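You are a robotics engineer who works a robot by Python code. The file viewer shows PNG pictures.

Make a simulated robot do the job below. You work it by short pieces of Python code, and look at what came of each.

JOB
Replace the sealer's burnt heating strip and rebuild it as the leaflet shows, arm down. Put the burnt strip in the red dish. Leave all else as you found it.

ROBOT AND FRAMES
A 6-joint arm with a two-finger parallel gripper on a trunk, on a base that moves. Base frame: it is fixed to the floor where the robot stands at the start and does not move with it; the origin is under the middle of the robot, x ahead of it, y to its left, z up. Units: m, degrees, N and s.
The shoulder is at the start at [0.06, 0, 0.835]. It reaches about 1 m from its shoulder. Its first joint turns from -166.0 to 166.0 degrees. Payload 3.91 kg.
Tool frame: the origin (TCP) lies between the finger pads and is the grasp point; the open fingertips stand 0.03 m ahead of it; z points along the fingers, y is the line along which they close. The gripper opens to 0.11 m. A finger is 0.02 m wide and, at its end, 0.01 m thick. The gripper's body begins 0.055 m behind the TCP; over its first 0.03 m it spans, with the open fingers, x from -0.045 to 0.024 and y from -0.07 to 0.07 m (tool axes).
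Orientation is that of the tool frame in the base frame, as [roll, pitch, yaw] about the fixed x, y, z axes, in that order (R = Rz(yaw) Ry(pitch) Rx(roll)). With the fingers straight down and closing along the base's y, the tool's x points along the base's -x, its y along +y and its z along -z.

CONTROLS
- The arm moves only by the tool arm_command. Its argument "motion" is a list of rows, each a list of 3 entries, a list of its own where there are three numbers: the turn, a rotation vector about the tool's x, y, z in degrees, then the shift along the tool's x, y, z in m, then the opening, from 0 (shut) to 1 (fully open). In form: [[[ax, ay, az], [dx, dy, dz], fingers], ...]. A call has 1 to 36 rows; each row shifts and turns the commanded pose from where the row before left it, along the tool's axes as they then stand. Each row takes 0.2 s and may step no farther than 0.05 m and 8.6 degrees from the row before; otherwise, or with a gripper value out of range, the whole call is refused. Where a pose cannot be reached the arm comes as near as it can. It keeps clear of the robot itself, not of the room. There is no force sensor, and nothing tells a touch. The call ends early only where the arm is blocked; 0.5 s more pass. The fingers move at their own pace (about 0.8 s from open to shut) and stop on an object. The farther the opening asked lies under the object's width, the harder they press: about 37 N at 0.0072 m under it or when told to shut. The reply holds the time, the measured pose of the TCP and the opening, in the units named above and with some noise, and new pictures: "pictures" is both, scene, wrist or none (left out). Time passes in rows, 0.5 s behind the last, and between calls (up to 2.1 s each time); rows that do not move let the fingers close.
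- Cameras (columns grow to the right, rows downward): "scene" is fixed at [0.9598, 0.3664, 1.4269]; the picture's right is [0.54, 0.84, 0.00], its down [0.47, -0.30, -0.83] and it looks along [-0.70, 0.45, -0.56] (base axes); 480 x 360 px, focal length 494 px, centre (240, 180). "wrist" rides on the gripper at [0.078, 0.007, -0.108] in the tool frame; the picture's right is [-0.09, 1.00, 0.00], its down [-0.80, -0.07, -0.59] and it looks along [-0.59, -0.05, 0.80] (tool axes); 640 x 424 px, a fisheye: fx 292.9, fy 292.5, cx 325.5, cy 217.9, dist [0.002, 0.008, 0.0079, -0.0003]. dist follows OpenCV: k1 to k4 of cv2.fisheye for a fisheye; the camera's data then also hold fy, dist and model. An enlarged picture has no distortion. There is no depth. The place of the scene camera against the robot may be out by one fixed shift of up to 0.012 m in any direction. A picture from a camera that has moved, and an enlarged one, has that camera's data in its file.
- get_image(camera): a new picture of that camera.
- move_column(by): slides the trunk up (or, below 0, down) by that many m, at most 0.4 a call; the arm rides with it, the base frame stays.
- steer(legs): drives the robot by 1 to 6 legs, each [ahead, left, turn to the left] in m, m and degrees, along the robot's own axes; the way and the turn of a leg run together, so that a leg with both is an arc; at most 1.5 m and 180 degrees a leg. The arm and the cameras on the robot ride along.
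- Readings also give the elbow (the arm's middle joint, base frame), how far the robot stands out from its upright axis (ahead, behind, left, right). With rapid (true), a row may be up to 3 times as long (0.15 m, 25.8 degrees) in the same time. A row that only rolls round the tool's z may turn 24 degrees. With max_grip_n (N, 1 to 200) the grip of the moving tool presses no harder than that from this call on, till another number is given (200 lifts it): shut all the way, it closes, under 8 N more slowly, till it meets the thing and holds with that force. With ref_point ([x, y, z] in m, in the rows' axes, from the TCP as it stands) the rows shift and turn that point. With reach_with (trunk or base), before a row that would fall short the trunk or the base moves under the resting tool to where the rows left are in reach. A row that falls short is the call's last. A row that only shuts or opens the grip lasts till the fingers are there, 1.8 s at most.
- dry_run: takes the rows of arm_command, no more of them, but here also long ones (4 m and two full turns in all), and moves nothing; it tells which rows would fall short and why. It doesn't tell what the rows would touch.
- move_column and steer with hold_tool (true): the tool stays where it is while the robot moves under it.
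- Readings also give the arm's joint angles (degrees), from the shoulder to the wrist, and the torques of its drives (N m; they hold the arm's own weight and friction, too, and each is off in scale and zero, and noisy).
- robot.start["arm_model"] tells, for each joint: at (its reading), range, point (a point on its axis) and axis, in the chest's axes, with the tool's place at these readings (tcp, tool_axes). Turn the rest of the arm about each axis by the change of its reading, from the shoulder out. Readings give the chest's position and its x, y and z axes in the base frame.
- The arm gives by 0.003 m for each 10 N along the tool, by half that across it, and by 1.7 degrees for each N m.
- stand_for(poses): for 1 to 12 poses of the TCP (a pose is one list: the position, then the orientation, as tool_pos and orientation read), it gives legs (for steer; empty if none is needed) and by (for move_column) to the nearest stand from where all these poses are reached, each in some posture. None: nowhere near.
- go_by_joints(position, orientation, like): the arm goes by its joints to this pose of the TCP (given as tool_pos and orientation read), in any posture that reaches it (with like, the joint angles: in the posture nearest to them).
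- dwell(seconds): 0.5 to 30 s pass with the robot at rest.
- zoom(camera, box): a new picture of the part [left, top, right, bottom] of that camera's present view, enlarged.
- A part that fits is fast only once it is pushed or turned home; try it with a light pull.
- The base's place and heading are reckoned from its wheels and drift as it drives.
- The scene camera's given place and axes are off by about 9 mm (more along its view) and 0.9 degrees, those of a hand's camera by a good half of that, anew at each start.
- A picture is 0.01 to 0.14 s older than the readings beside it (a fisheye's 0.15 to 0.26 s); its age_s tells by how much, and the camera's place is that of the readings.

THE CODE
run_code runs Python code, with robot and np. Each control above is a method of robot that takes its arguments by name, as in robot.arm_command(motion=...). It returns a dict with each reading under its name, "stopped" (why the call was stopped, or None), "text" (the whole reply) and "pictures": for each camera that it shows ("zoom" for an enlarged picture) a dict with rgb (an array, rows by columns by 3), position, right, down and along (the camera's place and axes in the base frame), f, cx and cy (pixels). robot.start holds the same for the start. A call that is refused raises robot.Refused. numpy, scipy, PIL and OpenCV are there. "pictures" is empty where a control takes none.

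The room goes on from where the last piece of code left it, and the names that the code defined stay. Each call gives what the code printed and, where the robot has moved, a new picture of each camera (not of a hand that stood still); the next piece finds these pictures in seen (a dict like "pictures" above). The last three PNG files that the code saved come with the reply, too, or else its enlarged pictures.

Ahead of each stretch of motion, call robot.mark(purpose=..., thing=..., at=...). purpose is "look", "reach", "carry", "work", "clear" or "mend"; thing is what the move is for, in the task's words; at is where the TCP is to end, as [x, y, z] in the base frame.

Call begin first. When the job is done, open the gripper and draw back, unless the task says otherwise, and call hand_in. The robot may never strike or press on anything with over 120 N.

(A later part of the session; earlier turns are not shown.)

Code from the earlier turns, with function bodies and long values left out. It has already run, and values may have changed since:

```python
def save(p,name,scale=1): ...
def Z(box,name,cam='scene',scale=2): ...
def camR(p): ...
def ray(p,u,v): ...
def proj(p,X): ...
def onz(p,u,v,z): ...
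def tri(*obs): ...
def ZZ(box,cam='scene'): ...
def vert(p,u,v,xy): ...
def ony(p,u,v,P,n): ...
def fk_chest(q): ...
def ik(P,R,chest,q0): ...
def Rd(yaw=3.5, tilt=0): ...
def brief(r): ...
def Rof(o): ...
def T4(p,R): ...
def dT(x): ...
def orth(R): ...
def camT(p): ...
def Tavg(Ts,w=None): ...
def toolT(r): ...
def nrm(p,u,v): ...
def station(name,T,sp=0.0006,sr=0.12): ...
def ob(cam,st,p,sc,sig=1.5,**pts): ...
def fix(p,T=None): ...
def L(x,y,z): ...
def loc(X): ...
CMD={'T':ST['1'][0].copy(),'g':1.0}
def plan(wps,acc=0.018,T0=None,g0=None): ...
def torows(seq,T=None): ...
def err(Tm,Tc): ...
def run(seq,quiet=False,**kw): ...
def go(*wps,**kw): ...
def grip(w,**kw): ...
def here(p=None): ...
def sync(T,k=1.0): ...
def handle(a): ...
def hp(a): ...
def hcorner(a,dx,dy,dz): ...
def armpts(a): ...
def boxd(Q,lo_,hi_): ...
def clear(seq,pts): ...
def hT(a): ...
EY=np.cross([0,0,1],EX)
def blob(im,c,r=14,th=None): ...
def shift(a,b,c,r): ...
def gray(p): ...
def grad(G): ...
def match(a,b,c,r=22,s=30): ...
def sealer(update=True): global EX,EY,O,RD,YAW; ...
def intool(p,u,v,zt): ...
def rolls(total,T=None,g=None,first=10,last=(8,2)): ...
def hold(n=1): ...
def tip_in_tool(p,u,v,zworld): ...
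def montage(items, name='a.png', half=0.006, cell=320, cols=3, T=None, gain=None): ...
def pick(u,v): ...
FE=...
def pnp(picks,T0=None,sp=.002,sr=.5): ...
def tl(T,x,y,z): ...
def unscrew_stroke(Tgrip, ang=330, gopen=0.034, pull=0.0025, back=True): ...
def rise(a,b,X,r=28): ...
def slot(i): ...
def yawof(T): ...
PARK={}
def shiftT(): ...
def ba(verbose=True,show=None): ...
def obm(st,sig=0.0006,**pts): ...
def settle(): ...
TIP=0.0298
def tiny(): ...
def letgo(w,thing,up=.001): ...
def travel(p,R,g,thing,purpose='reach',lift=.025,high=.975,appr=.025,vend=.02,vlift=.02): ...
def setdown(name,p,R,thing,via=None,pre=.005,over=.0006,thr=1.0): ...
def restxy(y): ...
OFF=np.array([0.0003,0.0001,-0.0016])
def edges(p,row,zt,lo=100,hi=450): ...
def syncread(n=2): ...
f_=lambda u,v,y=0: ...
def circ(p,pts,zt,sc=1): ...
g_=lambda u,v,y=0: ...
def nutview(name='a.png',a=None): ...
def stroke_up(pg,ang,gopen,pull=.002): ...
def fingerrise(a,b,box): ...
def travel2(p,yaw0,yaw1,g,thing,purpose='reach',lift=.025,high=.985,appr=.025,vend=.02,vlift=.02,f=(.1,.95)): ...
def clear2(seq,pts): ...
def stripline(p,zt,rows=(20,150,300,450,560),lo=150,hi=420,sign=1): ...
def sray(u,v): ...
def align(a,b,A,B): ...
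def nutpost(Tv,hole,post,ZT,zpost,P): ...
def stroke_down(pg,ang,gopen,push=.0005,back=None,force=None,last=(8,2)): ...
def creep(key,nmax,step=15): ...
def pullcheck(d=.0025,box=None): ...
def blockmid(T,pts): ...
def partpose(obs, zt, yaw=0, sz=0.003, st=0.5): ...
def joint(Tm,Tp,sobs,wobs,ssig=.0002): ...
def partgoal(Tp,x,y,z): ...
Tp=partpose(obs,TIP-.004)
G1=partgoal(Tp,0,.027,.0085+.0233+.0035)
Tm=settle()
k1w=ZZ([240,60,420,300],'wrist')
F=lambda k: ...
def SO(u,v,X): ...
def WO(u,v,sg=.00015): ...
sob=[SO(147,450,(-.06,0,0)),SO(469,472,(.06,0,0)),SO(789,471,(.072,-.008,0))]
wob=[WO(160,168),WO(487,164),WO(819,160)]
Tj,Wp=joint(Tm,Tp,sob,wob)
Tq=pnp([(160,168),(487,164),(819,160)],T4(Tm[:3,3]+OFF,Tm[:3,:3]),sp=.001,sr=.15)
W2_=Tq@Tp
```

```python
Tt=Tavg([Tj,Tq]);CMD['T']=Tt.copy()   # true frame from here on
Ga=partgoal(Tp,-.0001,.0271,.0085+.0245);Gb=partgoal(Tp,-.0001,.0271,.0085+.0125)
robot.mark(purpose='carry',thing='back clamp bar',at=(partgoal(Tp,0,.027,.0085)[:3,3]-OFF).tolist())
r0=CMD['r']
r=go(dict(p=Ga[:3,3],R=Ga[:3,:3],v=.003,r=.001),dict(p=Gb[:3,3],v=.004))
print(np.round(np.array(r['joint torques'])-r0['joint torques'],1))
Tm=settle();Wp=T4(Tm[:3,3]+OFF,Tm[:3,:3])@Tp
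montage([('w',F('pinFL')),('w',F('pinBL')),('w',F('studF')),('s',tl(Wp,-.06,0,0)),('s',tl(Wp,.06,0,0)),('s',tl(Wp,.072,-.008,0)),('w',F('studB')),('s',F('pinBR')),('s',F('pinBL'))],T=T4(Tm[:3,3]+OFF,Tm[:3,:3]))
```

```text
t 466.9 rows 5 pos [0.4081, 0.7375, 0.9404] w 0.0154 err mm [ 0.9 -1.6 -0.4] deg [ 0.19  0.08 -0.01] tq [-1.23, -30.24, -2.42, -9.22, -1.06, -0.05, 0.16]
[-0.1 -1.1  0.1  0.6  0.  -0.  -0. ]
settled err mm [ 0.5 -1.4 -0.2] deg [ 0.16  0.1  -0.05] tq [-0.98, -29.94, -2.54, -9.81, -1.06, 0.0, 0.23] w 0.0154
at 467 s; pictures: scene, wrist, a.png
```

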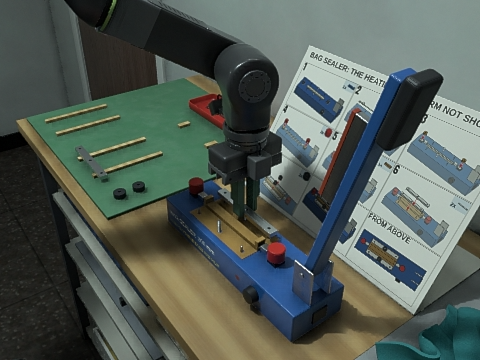

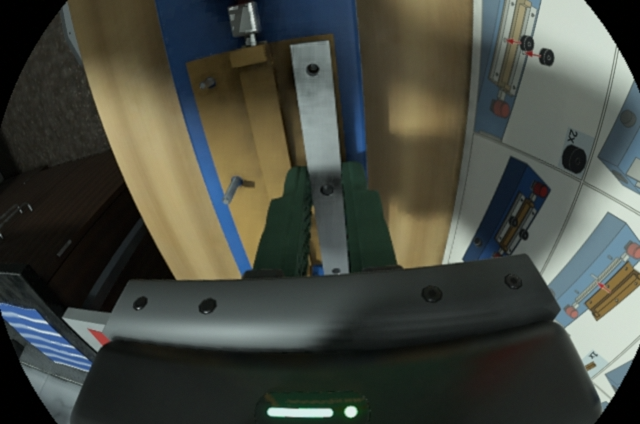

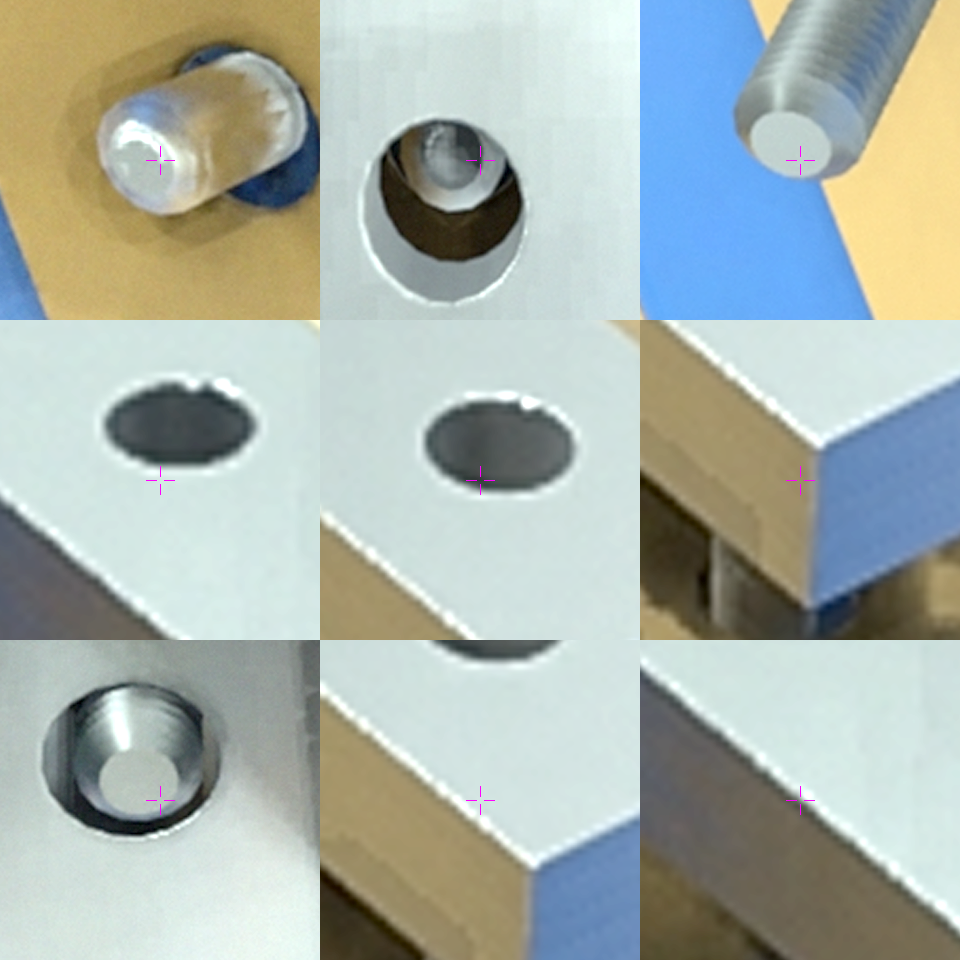

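```python
sob=[SO(180,424,(-.06,0,0)),SO(500,444,(.06,0,0)),SO(819,447,(.072,-.008,0))]
wob=[WO(137,163),WO(451,160),WO(790,145),WO(139,783)]
Tj,Wp=joint(Tm,Tp,sob,wob)
Tq=pnp([(137,163),(451,160),(790,145),(139,783)],T4(Tm[:3,3]+OFF,Tm[:3,:3]),sp=.002,sr=.15)
for W_ in(Wp,Tq@Tp): print([(loc(tl(W_,x,0,-.008))*1e3).round(2) for x in(-.06,0,.06)])
tiny()
```

```text
part local mm [ 0.54 26.8  20.65] rot [ 0.31  0.19 -0.21] res [2.  0.5 0.8 2.3 0.2 1.  1.3] tool corr [-0.3  1.  -1.1]
pnp - cmd: mm [-0.1   0.86  1.26] deg [ 0.09 -0.17 -0.23] res(0.1mm) [2.  1.  1.5 1. ]
  tcp loc mm [-1.9  26.72 45.27]
[array([-59.49,  27.07,  12.85]), array([ 0.51, 26.85, 12.65]), array([60.51, 26.63, 12.44])]
[array([-59.35,  27.02,  12.34]), array([ 0.65, 26.73, 12.43]), array([60.65, 26.44, 12.53])]
at 467 s; pictures: a.png
```

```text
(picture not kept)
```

```python
CMD['T']=Tavg([Tj,Tq])
Ga=partgoal(Tp,.0001,.0271,.0085+.0108);Gb=partgoal(Tp,.0001,.0271,.0085+.0055)
r0=CMD['r']
r=go(dict(p=Ga[:3,3],R=Ga[:3,:3],v=.002,r=.0005),dict(p=Gb[:3,3],v=.003))
d=np.array(r['joint torques'])-r0['joint torques'];print(d.round(1))
if d[1]+d[3]<1.8:
    Gc=partgoal(Tp,.0001,.0271,.0085+.0015)
    r=go(dict(p=Gc[:3,3],v=.003));d=np.array(r['joint torques'])-r0['joint torques'];print(d.round(1))
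def barview(Tm):
    Wp=T4(Tm[:3,3]+OFF,Tm[:3,:3])@Tp
    y=np.sign(loc(Wp[:3,3])[1]);k='B' if y>0 else 'F';o='F' if y>0 else 'B'
    montage([('w',F('pin'+o+'L')),('w',F('pin'+k+'L')),('w',F('stud'+o)),('s',tl(Wp,-.06,0,0)),('s',tl(Wp,.06,0,0)),('s',tl(Wp,.072,-.008,-.004)),('w',F('stud'+k)),('w',L(-.009,y*.018,.008)),('s',tl(Wp,-.072,-.008,-.004))],T=T4(Tm[:3,3]+OFF,Tm[:3,:3]),half=.007)
barview(toolT(r))
```

```text
t 468.3 rows 3 pos [0.4056, 0.7392, 0.9347] w 0.0154 err mm [-1.8  0.1  0.9] deg [-0.32  0.24  0.28] tq [-1.21, -30.18, -2.13, -9.38, -1.11, -0.1, 0.18]
[-0.2 -0.2  0.4  0.4 -0.1 -0.1 -0.1]
t 468.9 rows 2 pos [0.4082, 0.7396, 0.9322] w 0.0154 err mm [0.8 0.5 2.4] deg [-0.42  0.23  0.28] tq [-0.65, -30.16, -2.58, -9.75, -1.19, 0.01, 0.15]
[ 0.3 -0.2 -0.   0.1 -0.1  0.  -0.1]
at 469 s; pictures: scene, wrist, a.png
```

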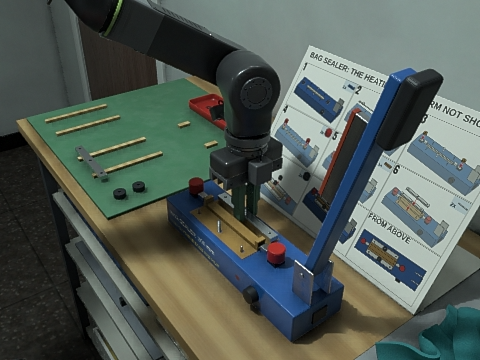

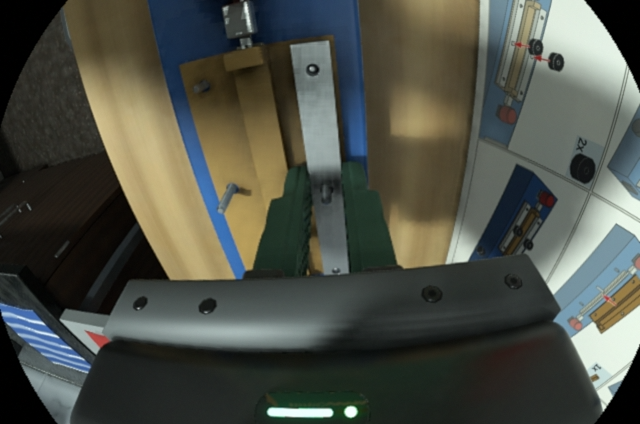

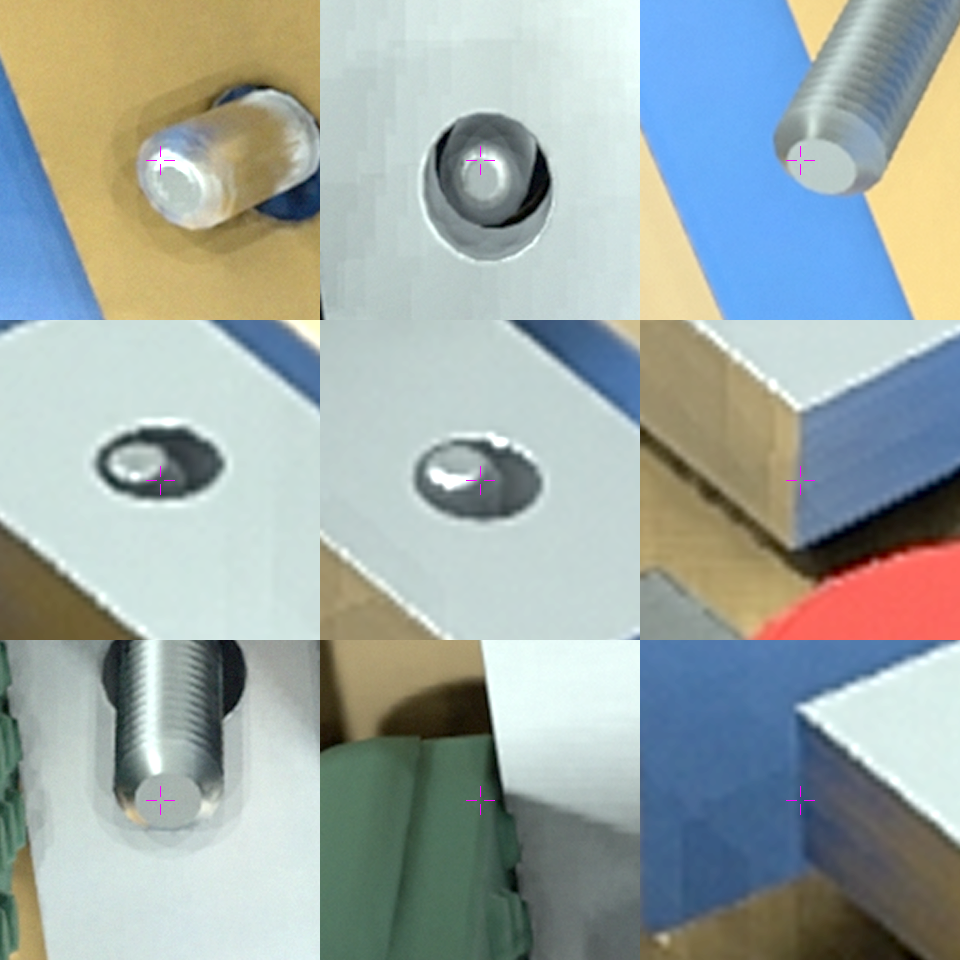

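```python
q=CMD['T'][:3,3]-[0,0,.0024]
for i in range(3):
    r=go(dict(p=q,v=.002));d=np.array(r['joint torques'])-r0['joint torques'];print(d.round(1))
    if d[1]+d[3]>1.8: break
    q=q-[0,0,.001]
barview(toolT(r))
```

```text
t 469.7 rows 2 pos [0.4069, 0.7391, 0.9285] w 0.0154 err mm [-0.5 -0.   1.1] deg [-0.11  0.15  0.28] tq [0.39, -29.15, -2.46, -8.79, -1.25, -0.01, 0.16]
[ 1.4  0.8  0.1  1.  -0.2 -0.  -0.1]
at 470 s; pictures: scene, wrist, a.png
```

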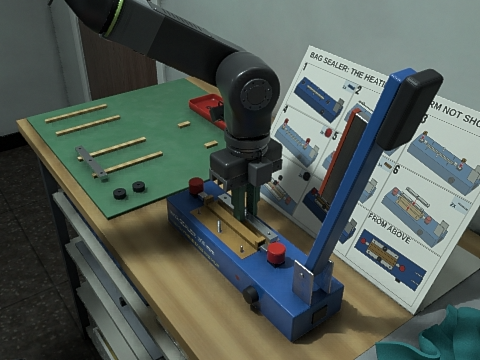

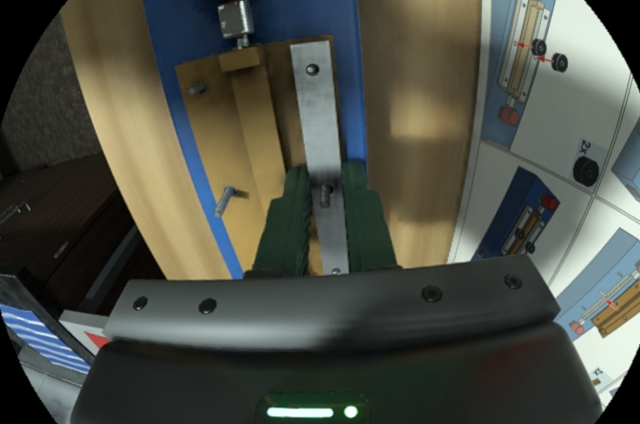

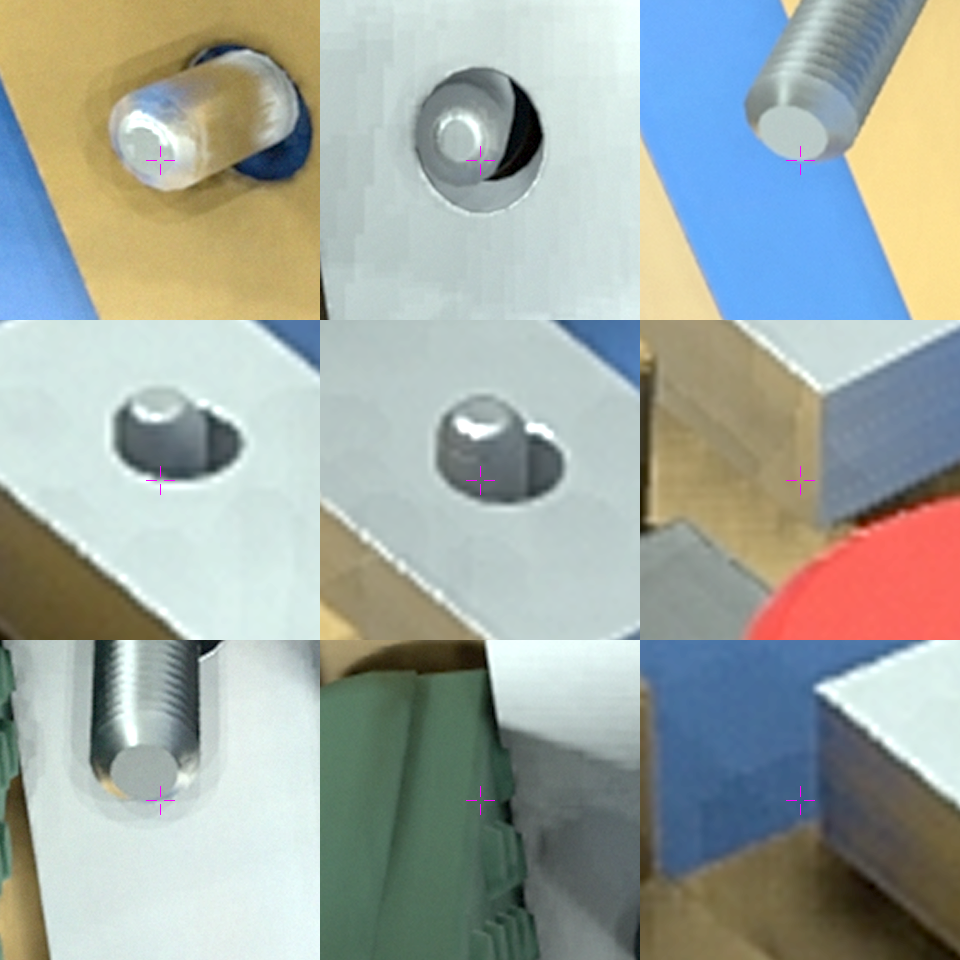

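```python
def barrelease(sgn,thing):
    cur=CMD['T'][:3,3].copy()
    robot.mark(purpose='clear',thing=thing,at=(cur+[0,0,.04]).tolist())
    T=T4(cur+EY*sgn*.0003+[0,0,.0005],CMD['T'][:3,:3]);r=run([(T,.0188/.11)]*3)
    return r
r=barrelease(1,'back clamp bar')
# back to the frame of the readings
syncread(3);print(CMD['T'][:3,3])
r=travel2([0.0350,0.5907,0.8925],4.6,3.2,.026,"front clamp bar",lift=.024,high=.975)
Tm=settle()
k1w=ZZ([240,60,420,300],'wrist');save(k1w,'a.png',1.5)
z=Z([190,185,290,260],'b.png',scale=1.5)
```

```text
t 470.5 rows 3 pos [0.4069, 0.7395, 0.9286] w 0.0182 err mm [-0.4  0.1  0.7] deg [-0.1   0.05  0.28] tq [-1.0, -29.87, -2.51, -9.74, -0.94, 0.01, 0.14]
[0.4073 0.7396 0.9293]
clear 0.133
t 474.3 rows 14 pos [0.034, 0.5911, 0.8936] w 0.0265 err mm [-1.   0.4  1.1] deg [ 0.09  0.11 -0.1 ] tq [-0.89, -22.62, -2.53, -7.09, -0.63, -0.05, 0.16]
settled err mm [-0.5  0.3  0.9] deg [ 0.05  0.1  -0.09] tq [-1.18, -22.5, -2.65, -6.78, -0.72, -0.06, 0.23] w 0.0265
at 475 s; pictures: scene, wrist, a.png, b.png
```

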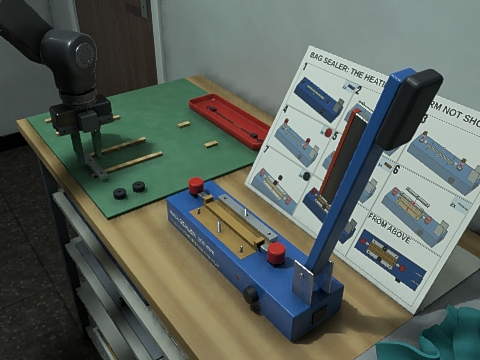

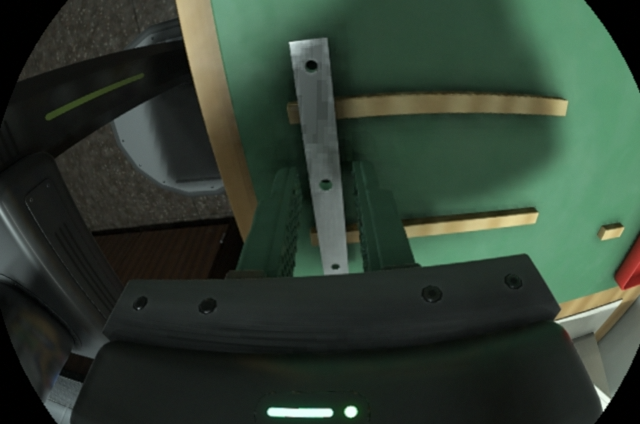

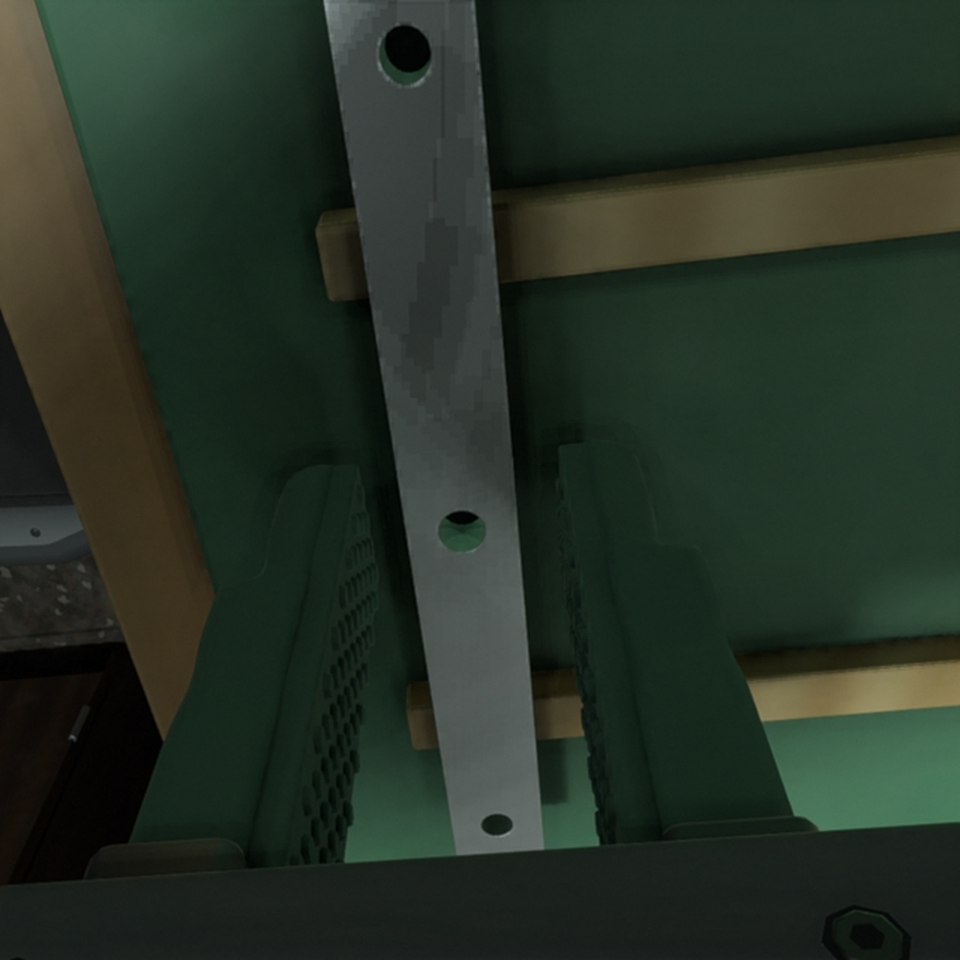

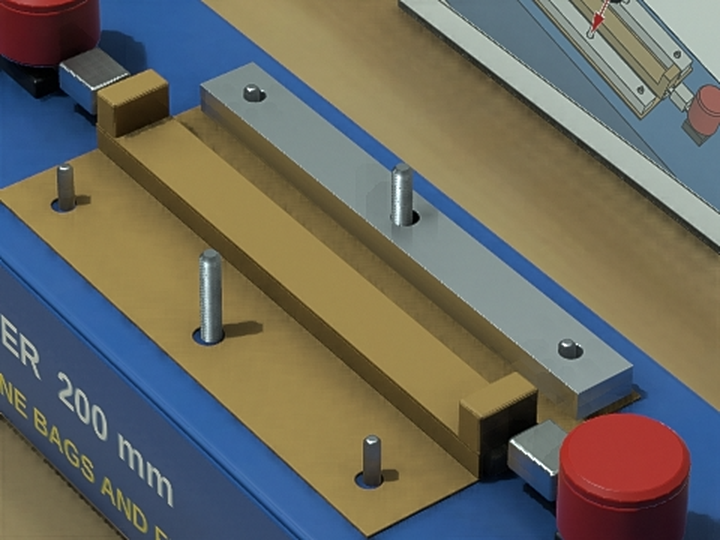

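```python
obs=[(k1w,404.5/1.5,55/1.5,(-.06,0,0)),(k1w,462/1.5,531/1.5,(0,0,0)),(k1w,497/1.5,824.5/1.5,(.06,0,0))]
Tp=partpose(obs,TIP-.004);print(TIP-Tp[2,3])
```

```text
part in tool mm [-1.   -0.52 27.47] tilt,yaw [ 0.   -0.03  0.35] res [0.1 0.3 0.1]
0.0023254102774311718
at 475 s; pictures: none, as the robot has not moved
```

```python
robot.mark(purpose='reach',thing='front clamp bar',at=(Tm[:3,3]-[0,0,.0017]).tolist())
Tg=T4(CMD['T'][:3,3]+[0,-.0003,-.0017],CMD['T'][:3,:3])
r=run([(Tg,.026/.11),(Tg,0)])
k1w=ZZ([240,60,420,300],'wrist');save(k1w,'a.png',1.5)
```

```text
t 475.7 rows 2 pos [0.035, 0.5917, 0.8912] w 0.0154 err mm [0.  1.3 0.4] deg [-0.  -0.  -0.1] tq [-1.3, -22.49, -2.32, -6.75, -0.62, 0.01, 0.14]
at 476 s; pictures: scene, wrist, a.png
```

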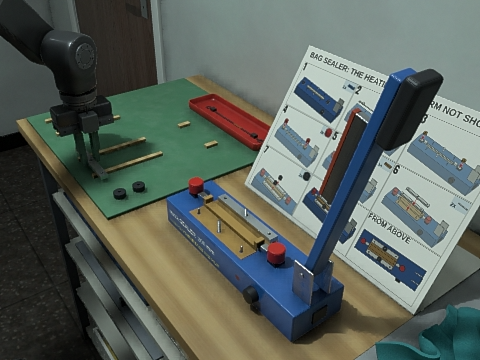

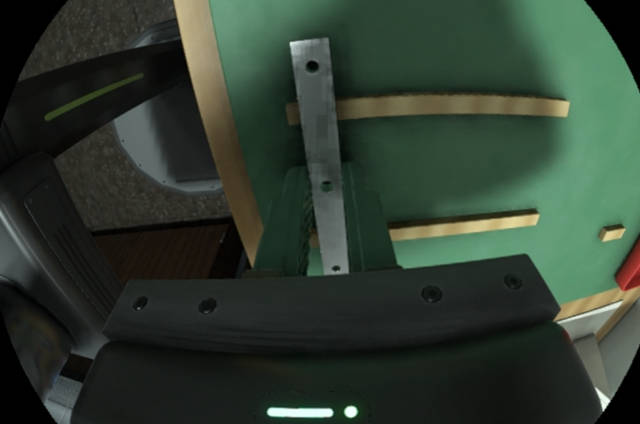

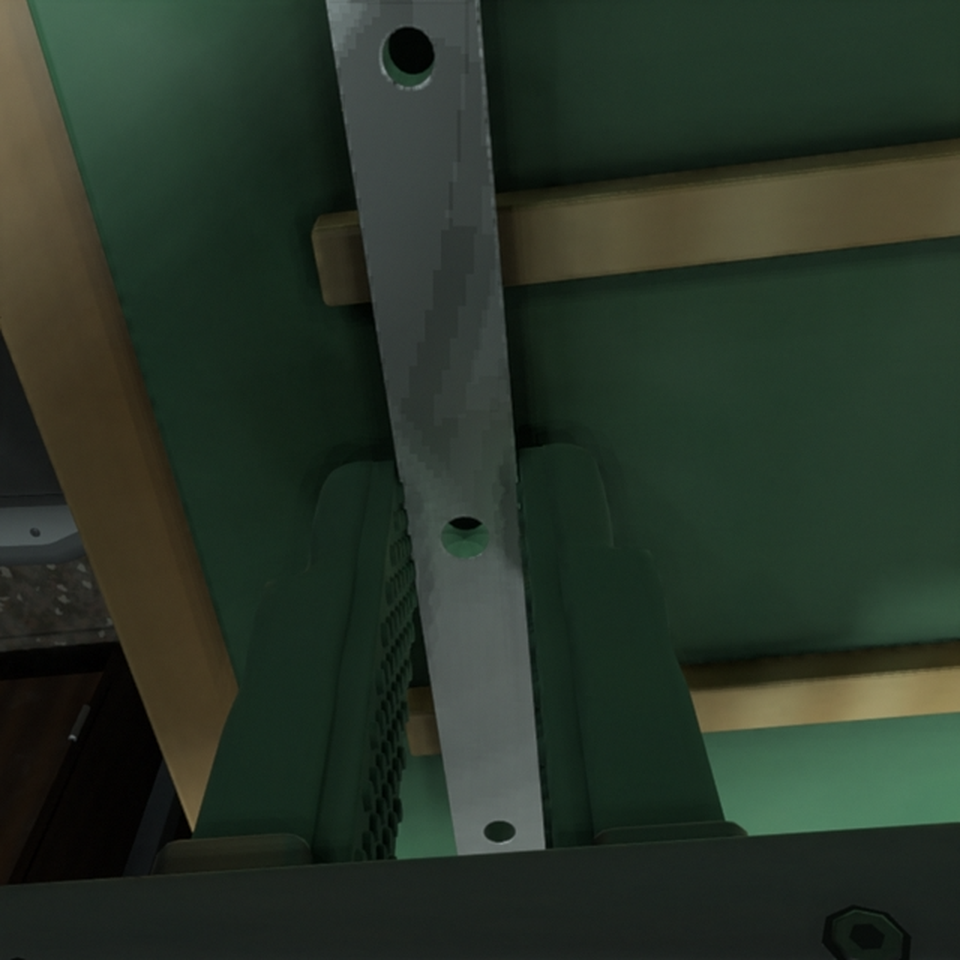

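```python
obs=[(k1w,408/1.5,58.5/1.5,(-.06,0,0)),(k1w,465/1.5,537.5/1.5,(0,0,0)),(k1w,499.5/1.5,831.5/1.5,(.06,0,0))]
Tp=partpose(obs,TIP-.004);print(TIP-Tp[2,3])
assert TIP-Tp[2,3]>.003
G1=partgoal(Tp,0,-.027,.0085+.0233+.003)
r=travel2(G1[:3,3]-OFF+[.0007,0,0],3.2,yawof(G1[:3,:3])-.1,None,"front clamp bar",purpose='carry',lift=.012,high=.98,appr=.012,vend=.006)
Tm=settle()
k2w=ZZ([240,60,420,300],'wrist');save(k2w,'b.png',1.5)
Tt=T4(Tm[:3,3]+OFF,Tm[:3,:3]);Wp=Tt@Tp
montage([('w',F('pinBL')),('w',F('pinFL')),('w',F('studB')),('s',tl(Wp,-.06,0,0)),('s',tl(Wp,.06,0,0)),('s',tl(Wp,.072,-.008,0)),('s',F('pinFL')),('s',F('pinFR')),('s',F('studF'))],T=Tt)
```

```text
part in tool mm [-1.17 -0.12 25.88] tilt,yaw [ 0.   -0.03  0.32] res [0.1 0.3 0.1]
0.003922814070879334
clear 0.131
t 479.7 rows 14 pos [0.4136, 0.6855, 0.958] w 0.0154 err mm [0.3 0.3 0.7] deg [-0.1  -0.01 -0.18] tq [-1.51, -27.16, -2.59, -9.34, -0.99, 0.07, 0.12]
settled err mm [-0.1  0.2  0.3] deg [-0.11 -0.01 -0.15] tq [-0.96, -26.86, -2.47, -9.27, -1.07, 0.02, 0.19] w 0.0154
at 480 s; pictures: scene, wrist, b.png, a.png
```

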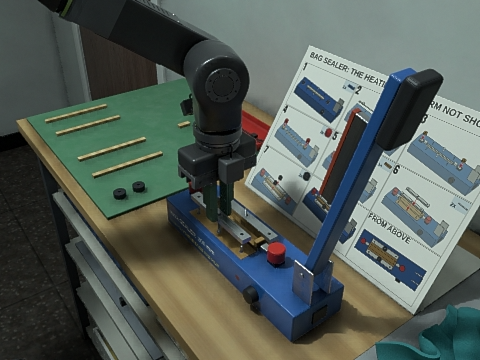

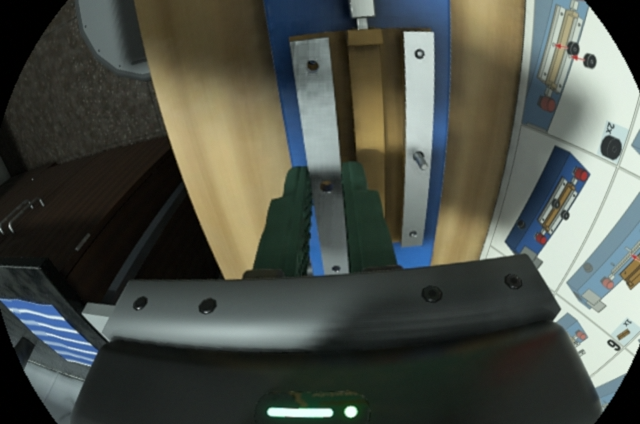

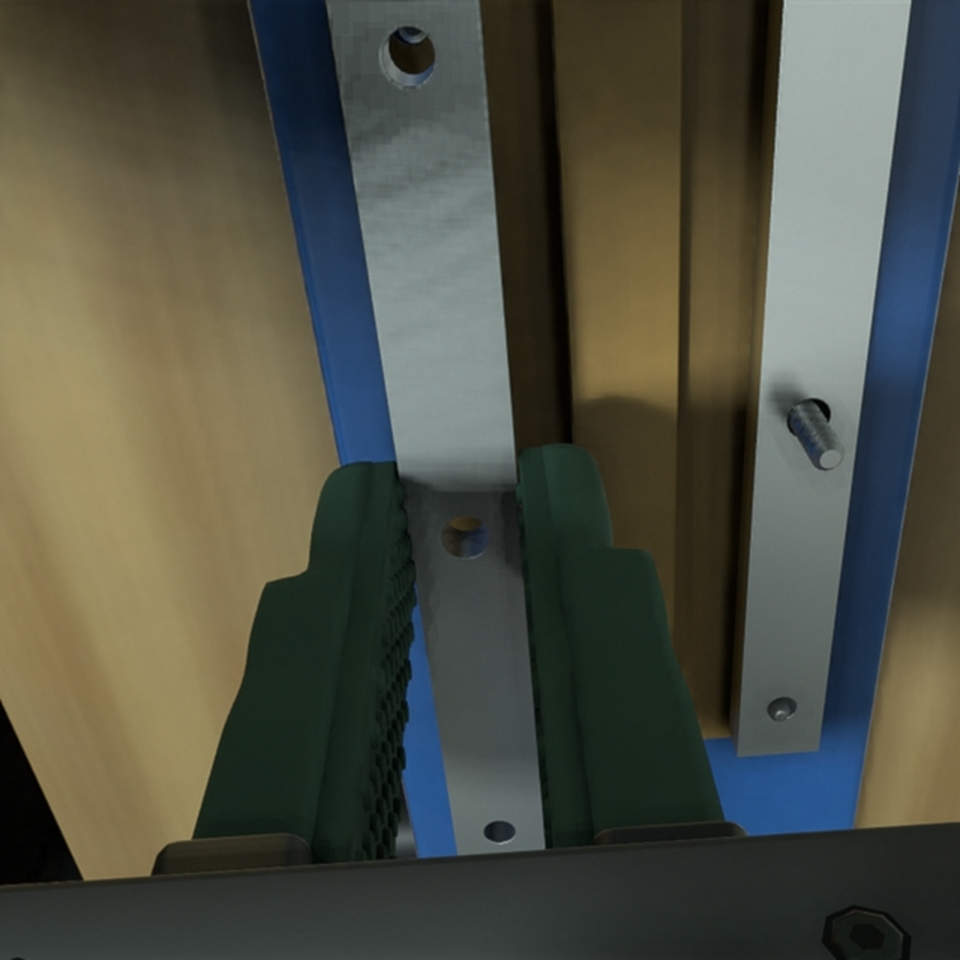

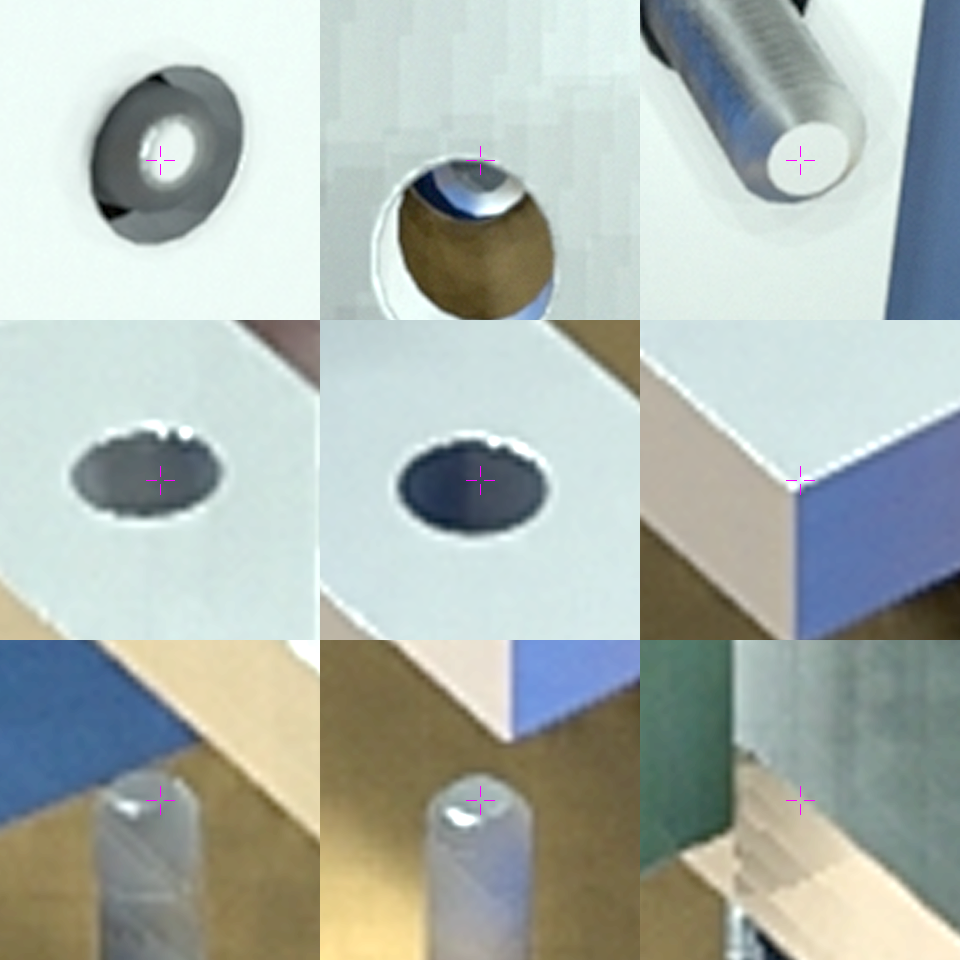

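```python
sob=[SO(147,474,(-.06,0,0)),SO(473,486,(.06,0,0)),SO(797,488,(.072,-.008,0))]
wob=[WO(169,149),WO(479,166,.0003),WO(807,159),(k2w,781/1.5,711/1.5,F('pinBR'),.0003)]
Tj,Wp=joint(Tm,Tp,sob,wob)
Tq=pnp([(169,149),(479,166),(807,159)],Tt,sp=.001,sr=.15)
for W_ in(Wp,Tq@Tp): print([(loc(tl(W_,x,0,-.008))*1e3).round(2) for x in(-.06,0,.06)])
tiny()
```

```text
part local mm [  0.71 -27.22  35.28] rot [-0.09  0.04 -0.29] res [1.7 0.4 1.1 1.2 1.6 1.3 1.8] tool corr [-0.4 -0.3  0.2]
pnp - cmd: mm [-0.03 -0.21 -0.44] deg [-0.   -0.09 -0.19] res(0.1mm) [1.9 1.8 0.9]
  tcp loc mm [ -0.6  -26.88  60.57]
[array([-59.29, -26.93,  27.32]), array([  0.71, -27.23,  27.28]), array([ 60.71, -27.54,  27.24])]
[array([-59.38, -26.62,  26.58]), array([  0.62, -27.08,  26.69]), array([ 60.62, -27.55,  26.81])]
at 480 s; pictures: a.png
```

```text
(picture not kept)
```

```python
CMD['T']=Tavg([Tj,Tq])
Ga=partgoal(Tp,0,-.0272,.0085+.0240);Gb=partgoal(Tp,0,-.0272,.0085+.0120)
robot.mark(purpose='carry',thing='front clamp bar',at=(partgoal(Tp,0,-.027,.0085)[:3,3]-OFF).tolist())
r0=CMD['r']
r=go(dict(p=Ga[:3,3],R=Ga[:3,:3],v=.003,r=.001),dict(p=Gb[:3,3],v=.004))
print(np.round(np.array(r['joint torques'])-r0['joint torques'],1))
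Tm=settle();Tt=T4(Tm[:3,3]+OFF,Tm[:3,:3]);Wp=Tt@Tp
montage([('w',F('pinBL')),('w',F('pinFL')),('w',F('studB')),('s',tl(Wp,-.06,0,0)),('s',tl(Wp,.06,0,0)),('s',tl(Wp,.072,-.008,0)),('w',F('studF')),('w',F('pinBR')),('s',F('pinFR'))],T=Tt)
```

```text
t 481.3 rows 4 pos [0.4128, 0.6843, 0.9407] w 0.0154 err mm [-0.2 -0.8 -0.7] deg [-0.1  -0.03 -0.28] tq [-1.58, -26.86, -2.38, -8.71, -1.03, -0.08, 0.18]
[-0.6  0.   0.1  0.6  0.  -0.1 -0. ]
settled err mm [-0.4 -0.6 -0.4] deg [-0.09 -0.02 -0.2 ] tq [-1.12, -26.99, -2.38, -9.05, -1.02, -0.05, 0.12] w 0.0154
at 482 s; pictures: scene, wrist, a.png
```

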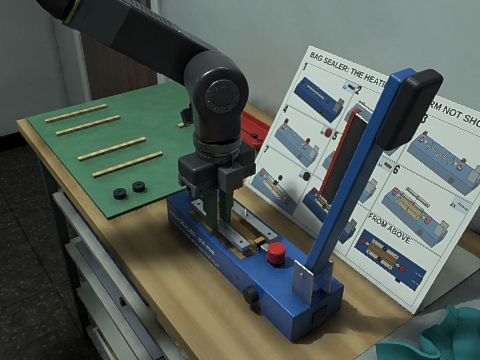

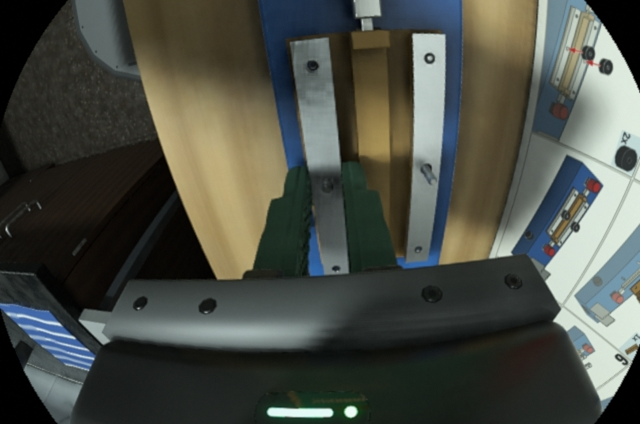

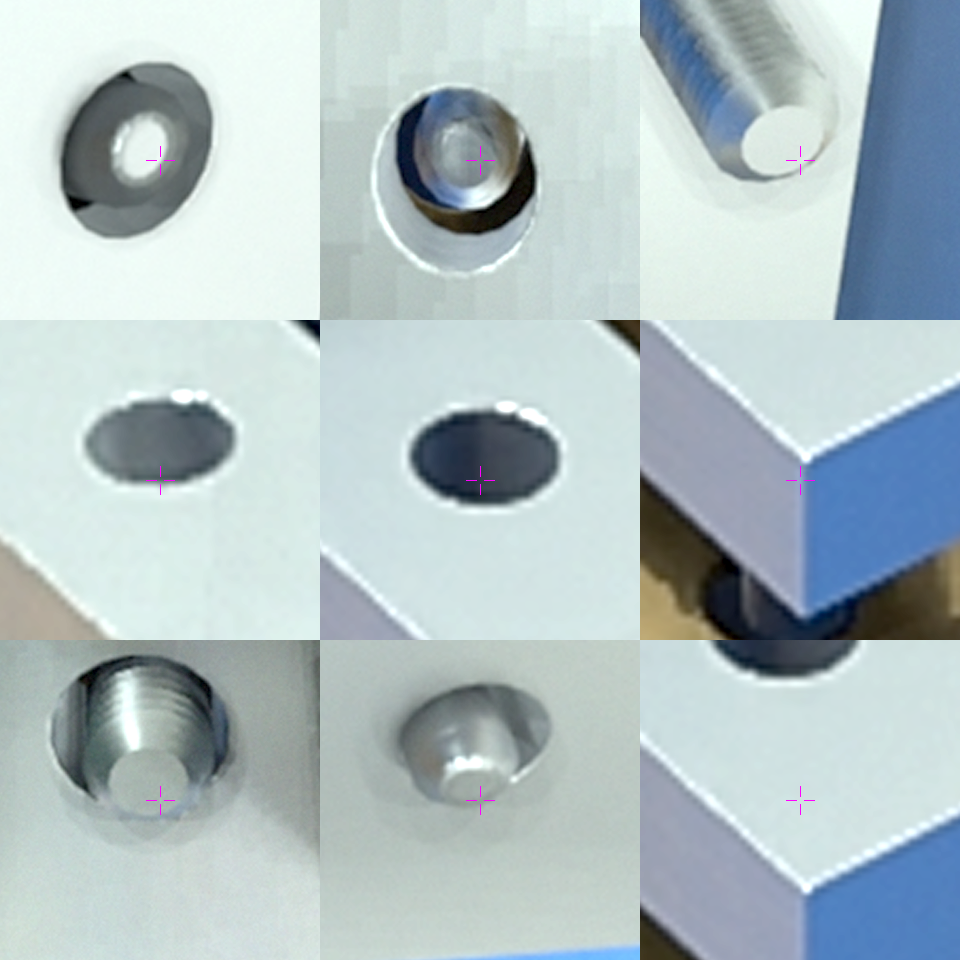

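```python
sob=[SO(159,441,(-.06,0,0)),SO(485,457,(.06,0,0)),SO(807,461,(.072,-.008,0))]
pk_=[(141,148),(465,152),(782,140),(148,783),(473,786)]
Tj,Wp=joint(Tm,Tp,sob,[WO(*p_) for p_ in pk_])
Tq=pnp(pk_,Tt,sp=.002,sr=.15)
for W_ in(Wp,Tq@Tp): print([(loc(tl(W_,x,0,-.008))*1e3).round(2) for x in(-.06,0,.06)])
Tc=Tavg([Tj,Tq]);e=loc((Tc@Tp)[:3,3]);print(e)
assert abs(e[0])<.001 and abs(e[1]+.027)<.0008
CMD['T']=Tc
Ga=partgoal(Tp,e[0]*.4,-.0271+(e[1]+.0271)*.4,.0085+.0105);Gb=T4(Ga[:3,3]-[0,0,.0055],Ga[:3,:3])
r0=CMD['r']
r=go(dict(p=Ga[:3,3],R=Ga[:3,:3],v=.002,r=.0005),dict(p=Gb[:3,3],v=.003))
d=np.array(r['joint torques'])-r0['joint torques'];print(d.round(1))
if d[1]+d[3]<1.8:
    q=Gb[:3,3]-[0,0,.0053]
    for i in range(2):
        r=go(dict(p=q,v=.0025));d=np.array(r['joint torques'])-r0['joint torques'];print(d.round(1))
        if d[1]+d[3]>1.5: break
        q=q-[0,0,.0008]
barview(toolT(r))
```

```text
part local mm [ -0.04 -27.45  19.65] rot [-0.21  0.19 -0.32] res [2.3 0.5 0.4 1.2 1.4 0.5 0.8 1.4] tool corr [-0.5  0.4 -0.8]
pnp - cmd: mm [0.32 0.47 0.73] deg [-0.09  0.15 -0.14] res(0.1mm) [0.6 0.5 1.4 0.5 1.1]
  tcp loc mm [ -0.93 -27.16  45.08]
[array([-60.07, -27.15,  11.85]), array([ -0.07, -27.48,  11.65]), array([ 59.93, -27.81,  11.46])]
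[array([-59.86, -27.03,  11.35]), array([  0.14, -27.39,  11.2 ]), array([ 60.14, -27.75,  11.05])]
[ 0.0001 -0.0274  0.0194]
t 482.7 rows 3 pos [0.4131, 0.6846, 0.9367] w 0.0154 err mm [ 0.1 -0.5  2.3] deg [0.49 0.11 0.32] tq [-0.8, -26.57, -2.62, -8.42, -1.05, -0.09, 0.15]
[ 0.3  0.4 -0.2  0.6 -0.  -0.   0. ]
t 483.4 rows 3 pos [0.4114, 0.6851, 0.9346] w 0.0154 err mm [-1.6  0.   5.5] deg [0.79 0.14 0.52] tq [-0.85, -22.32, -2.43, -6.96, -0.76, -0.16, 0.2]
[ 0.3  4.7 -0.1  2.1  0.3 -0.1  0.1]
at 483 s; pictures: scene, wrist, a.png
```

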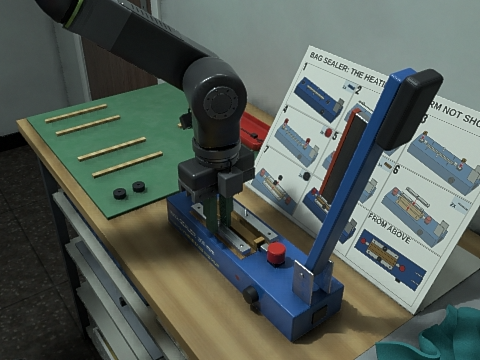

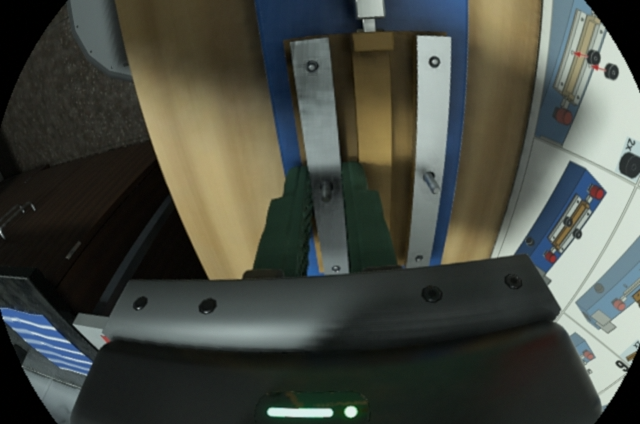

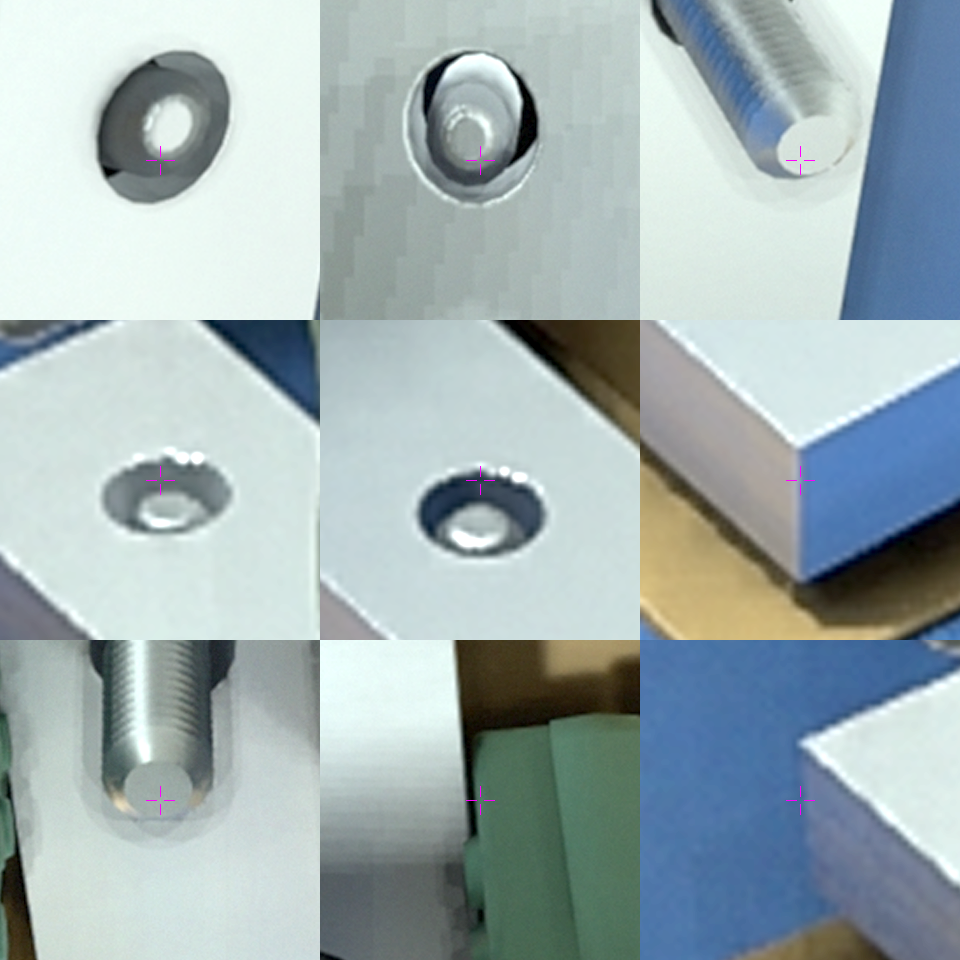

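```python
cur=CMD['T'][:3,3].copy()
robot.mark(purpose='clear',thing='front clamp bar',at=(cur+[0,0,.04]).tolist())
T=T4(cur+[0,0,.0034]-EY*.0002,CMD['T'][:3,:3]);Th=T4(cur+[0,0,.002],CMD['T'][:3,:3])
r=run([(Th,0),(T,0),(T,.019/.11),(T,.019/.11),(T,.019/.11)])
print(np.round(np.array(r['joint torques'])-r0['joint torques'],1))
barview(toolT(r))
for k in('kF','kB'):
    print(k,PARK[k][:3,3])
```

```text
t 484.5 rows 5 pos [0.4126, 0.6859, 0.9339] w 0.0194 err mm [-0.4  1.   1.4] deg [ 0.22 -0.21  0.52] tq [-0.91, -26.65, -2.51, -8.79, -1.01, 0.0, 0.21]
[ 0.2  0.3 -0.1  0.3  0.   0.   0.1]
kF [0.1745 0.6014 0.8803]
kB [0.1718 0.6425 0.881 ]
at 485 s; pictures: scene, wrist, a.png
```

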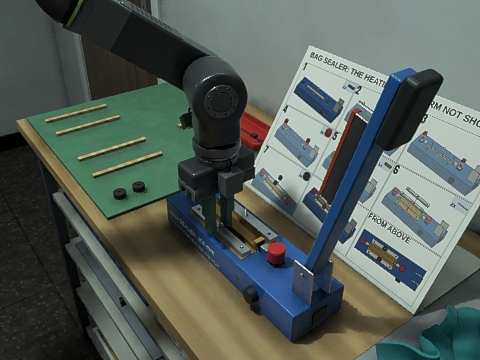

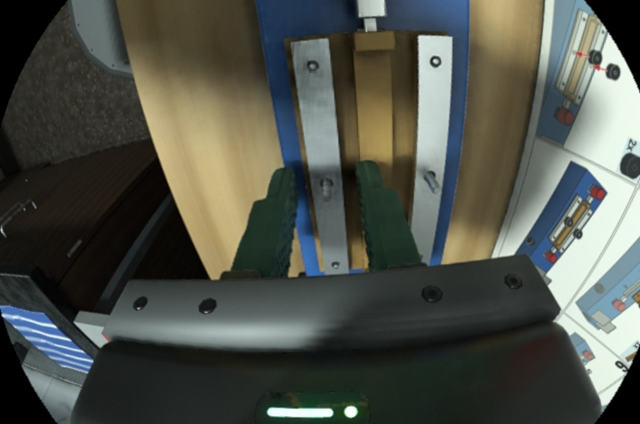

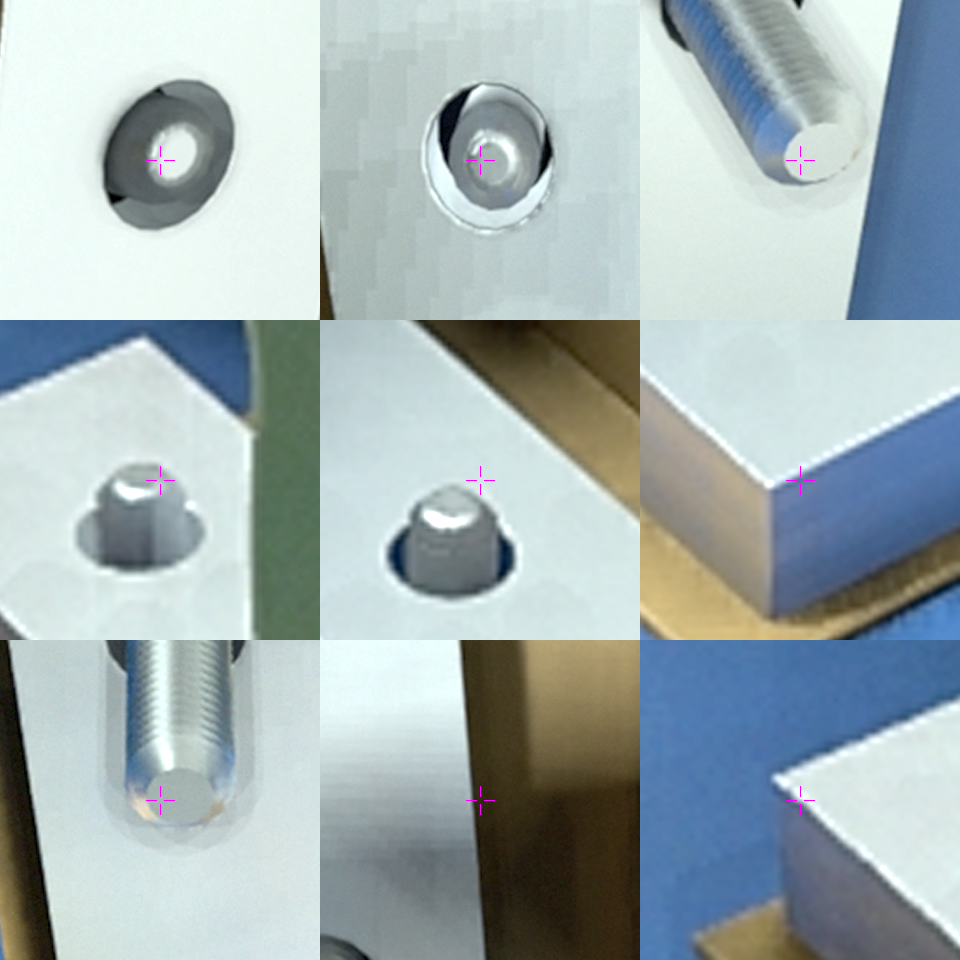

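```python
Wn=robot.get_image(camera='wrist')['pictures']['wrist'];save(Wn,'b.png',1)
KZ={k:PARK[k][2,3]+OFF[2]-.0175 for k in('kF','kB')}
montage([('s',np.r_[PARK[k][:2,3]+OFF[:2],KZ[k]]) for k in('kF','kB')],half=.018,cell=480,cols=2)
print(CMD['r']['text'])
sealer(update=False)
```

```text
time: 484.5
tool_pos: [0.4126, 0.6859, 0.9339]
orientation: [179.8, 0.2, -175.2]
gripper_width: 0.0194
joint angles: [-74.2, 45.9, 0.0, 79.1, -0.2, 54.6, 69.5]
joint torques: [-0.91, -26.65, -2.51, -8.79, -1.01, 0.0, 0.21]
elbow: [0.2758, 0.4399, 1.3883]
joints allow a turn about the tool's z of: [100.0, -240.0]
trunk travel left (down, up): [-0.47, 0.07]
robot x, y, heading: [0.1382, 0.1796, -0.3]
stands out: [0.317, 0.28, 0.575, 0.28]
chest position: [0.1419, 0.1818, 1.0512]
chest axes: [[1.0, -0.0011, -0.0001], [0.0011, 1.0, -0.0019], [0.0001, 0.0019, 1.0]]
sealer shift mm [ 0.35 -3.08] deg 0.834 n 8 res 0.33
at 485 s; pictures: b.png, a.png
```

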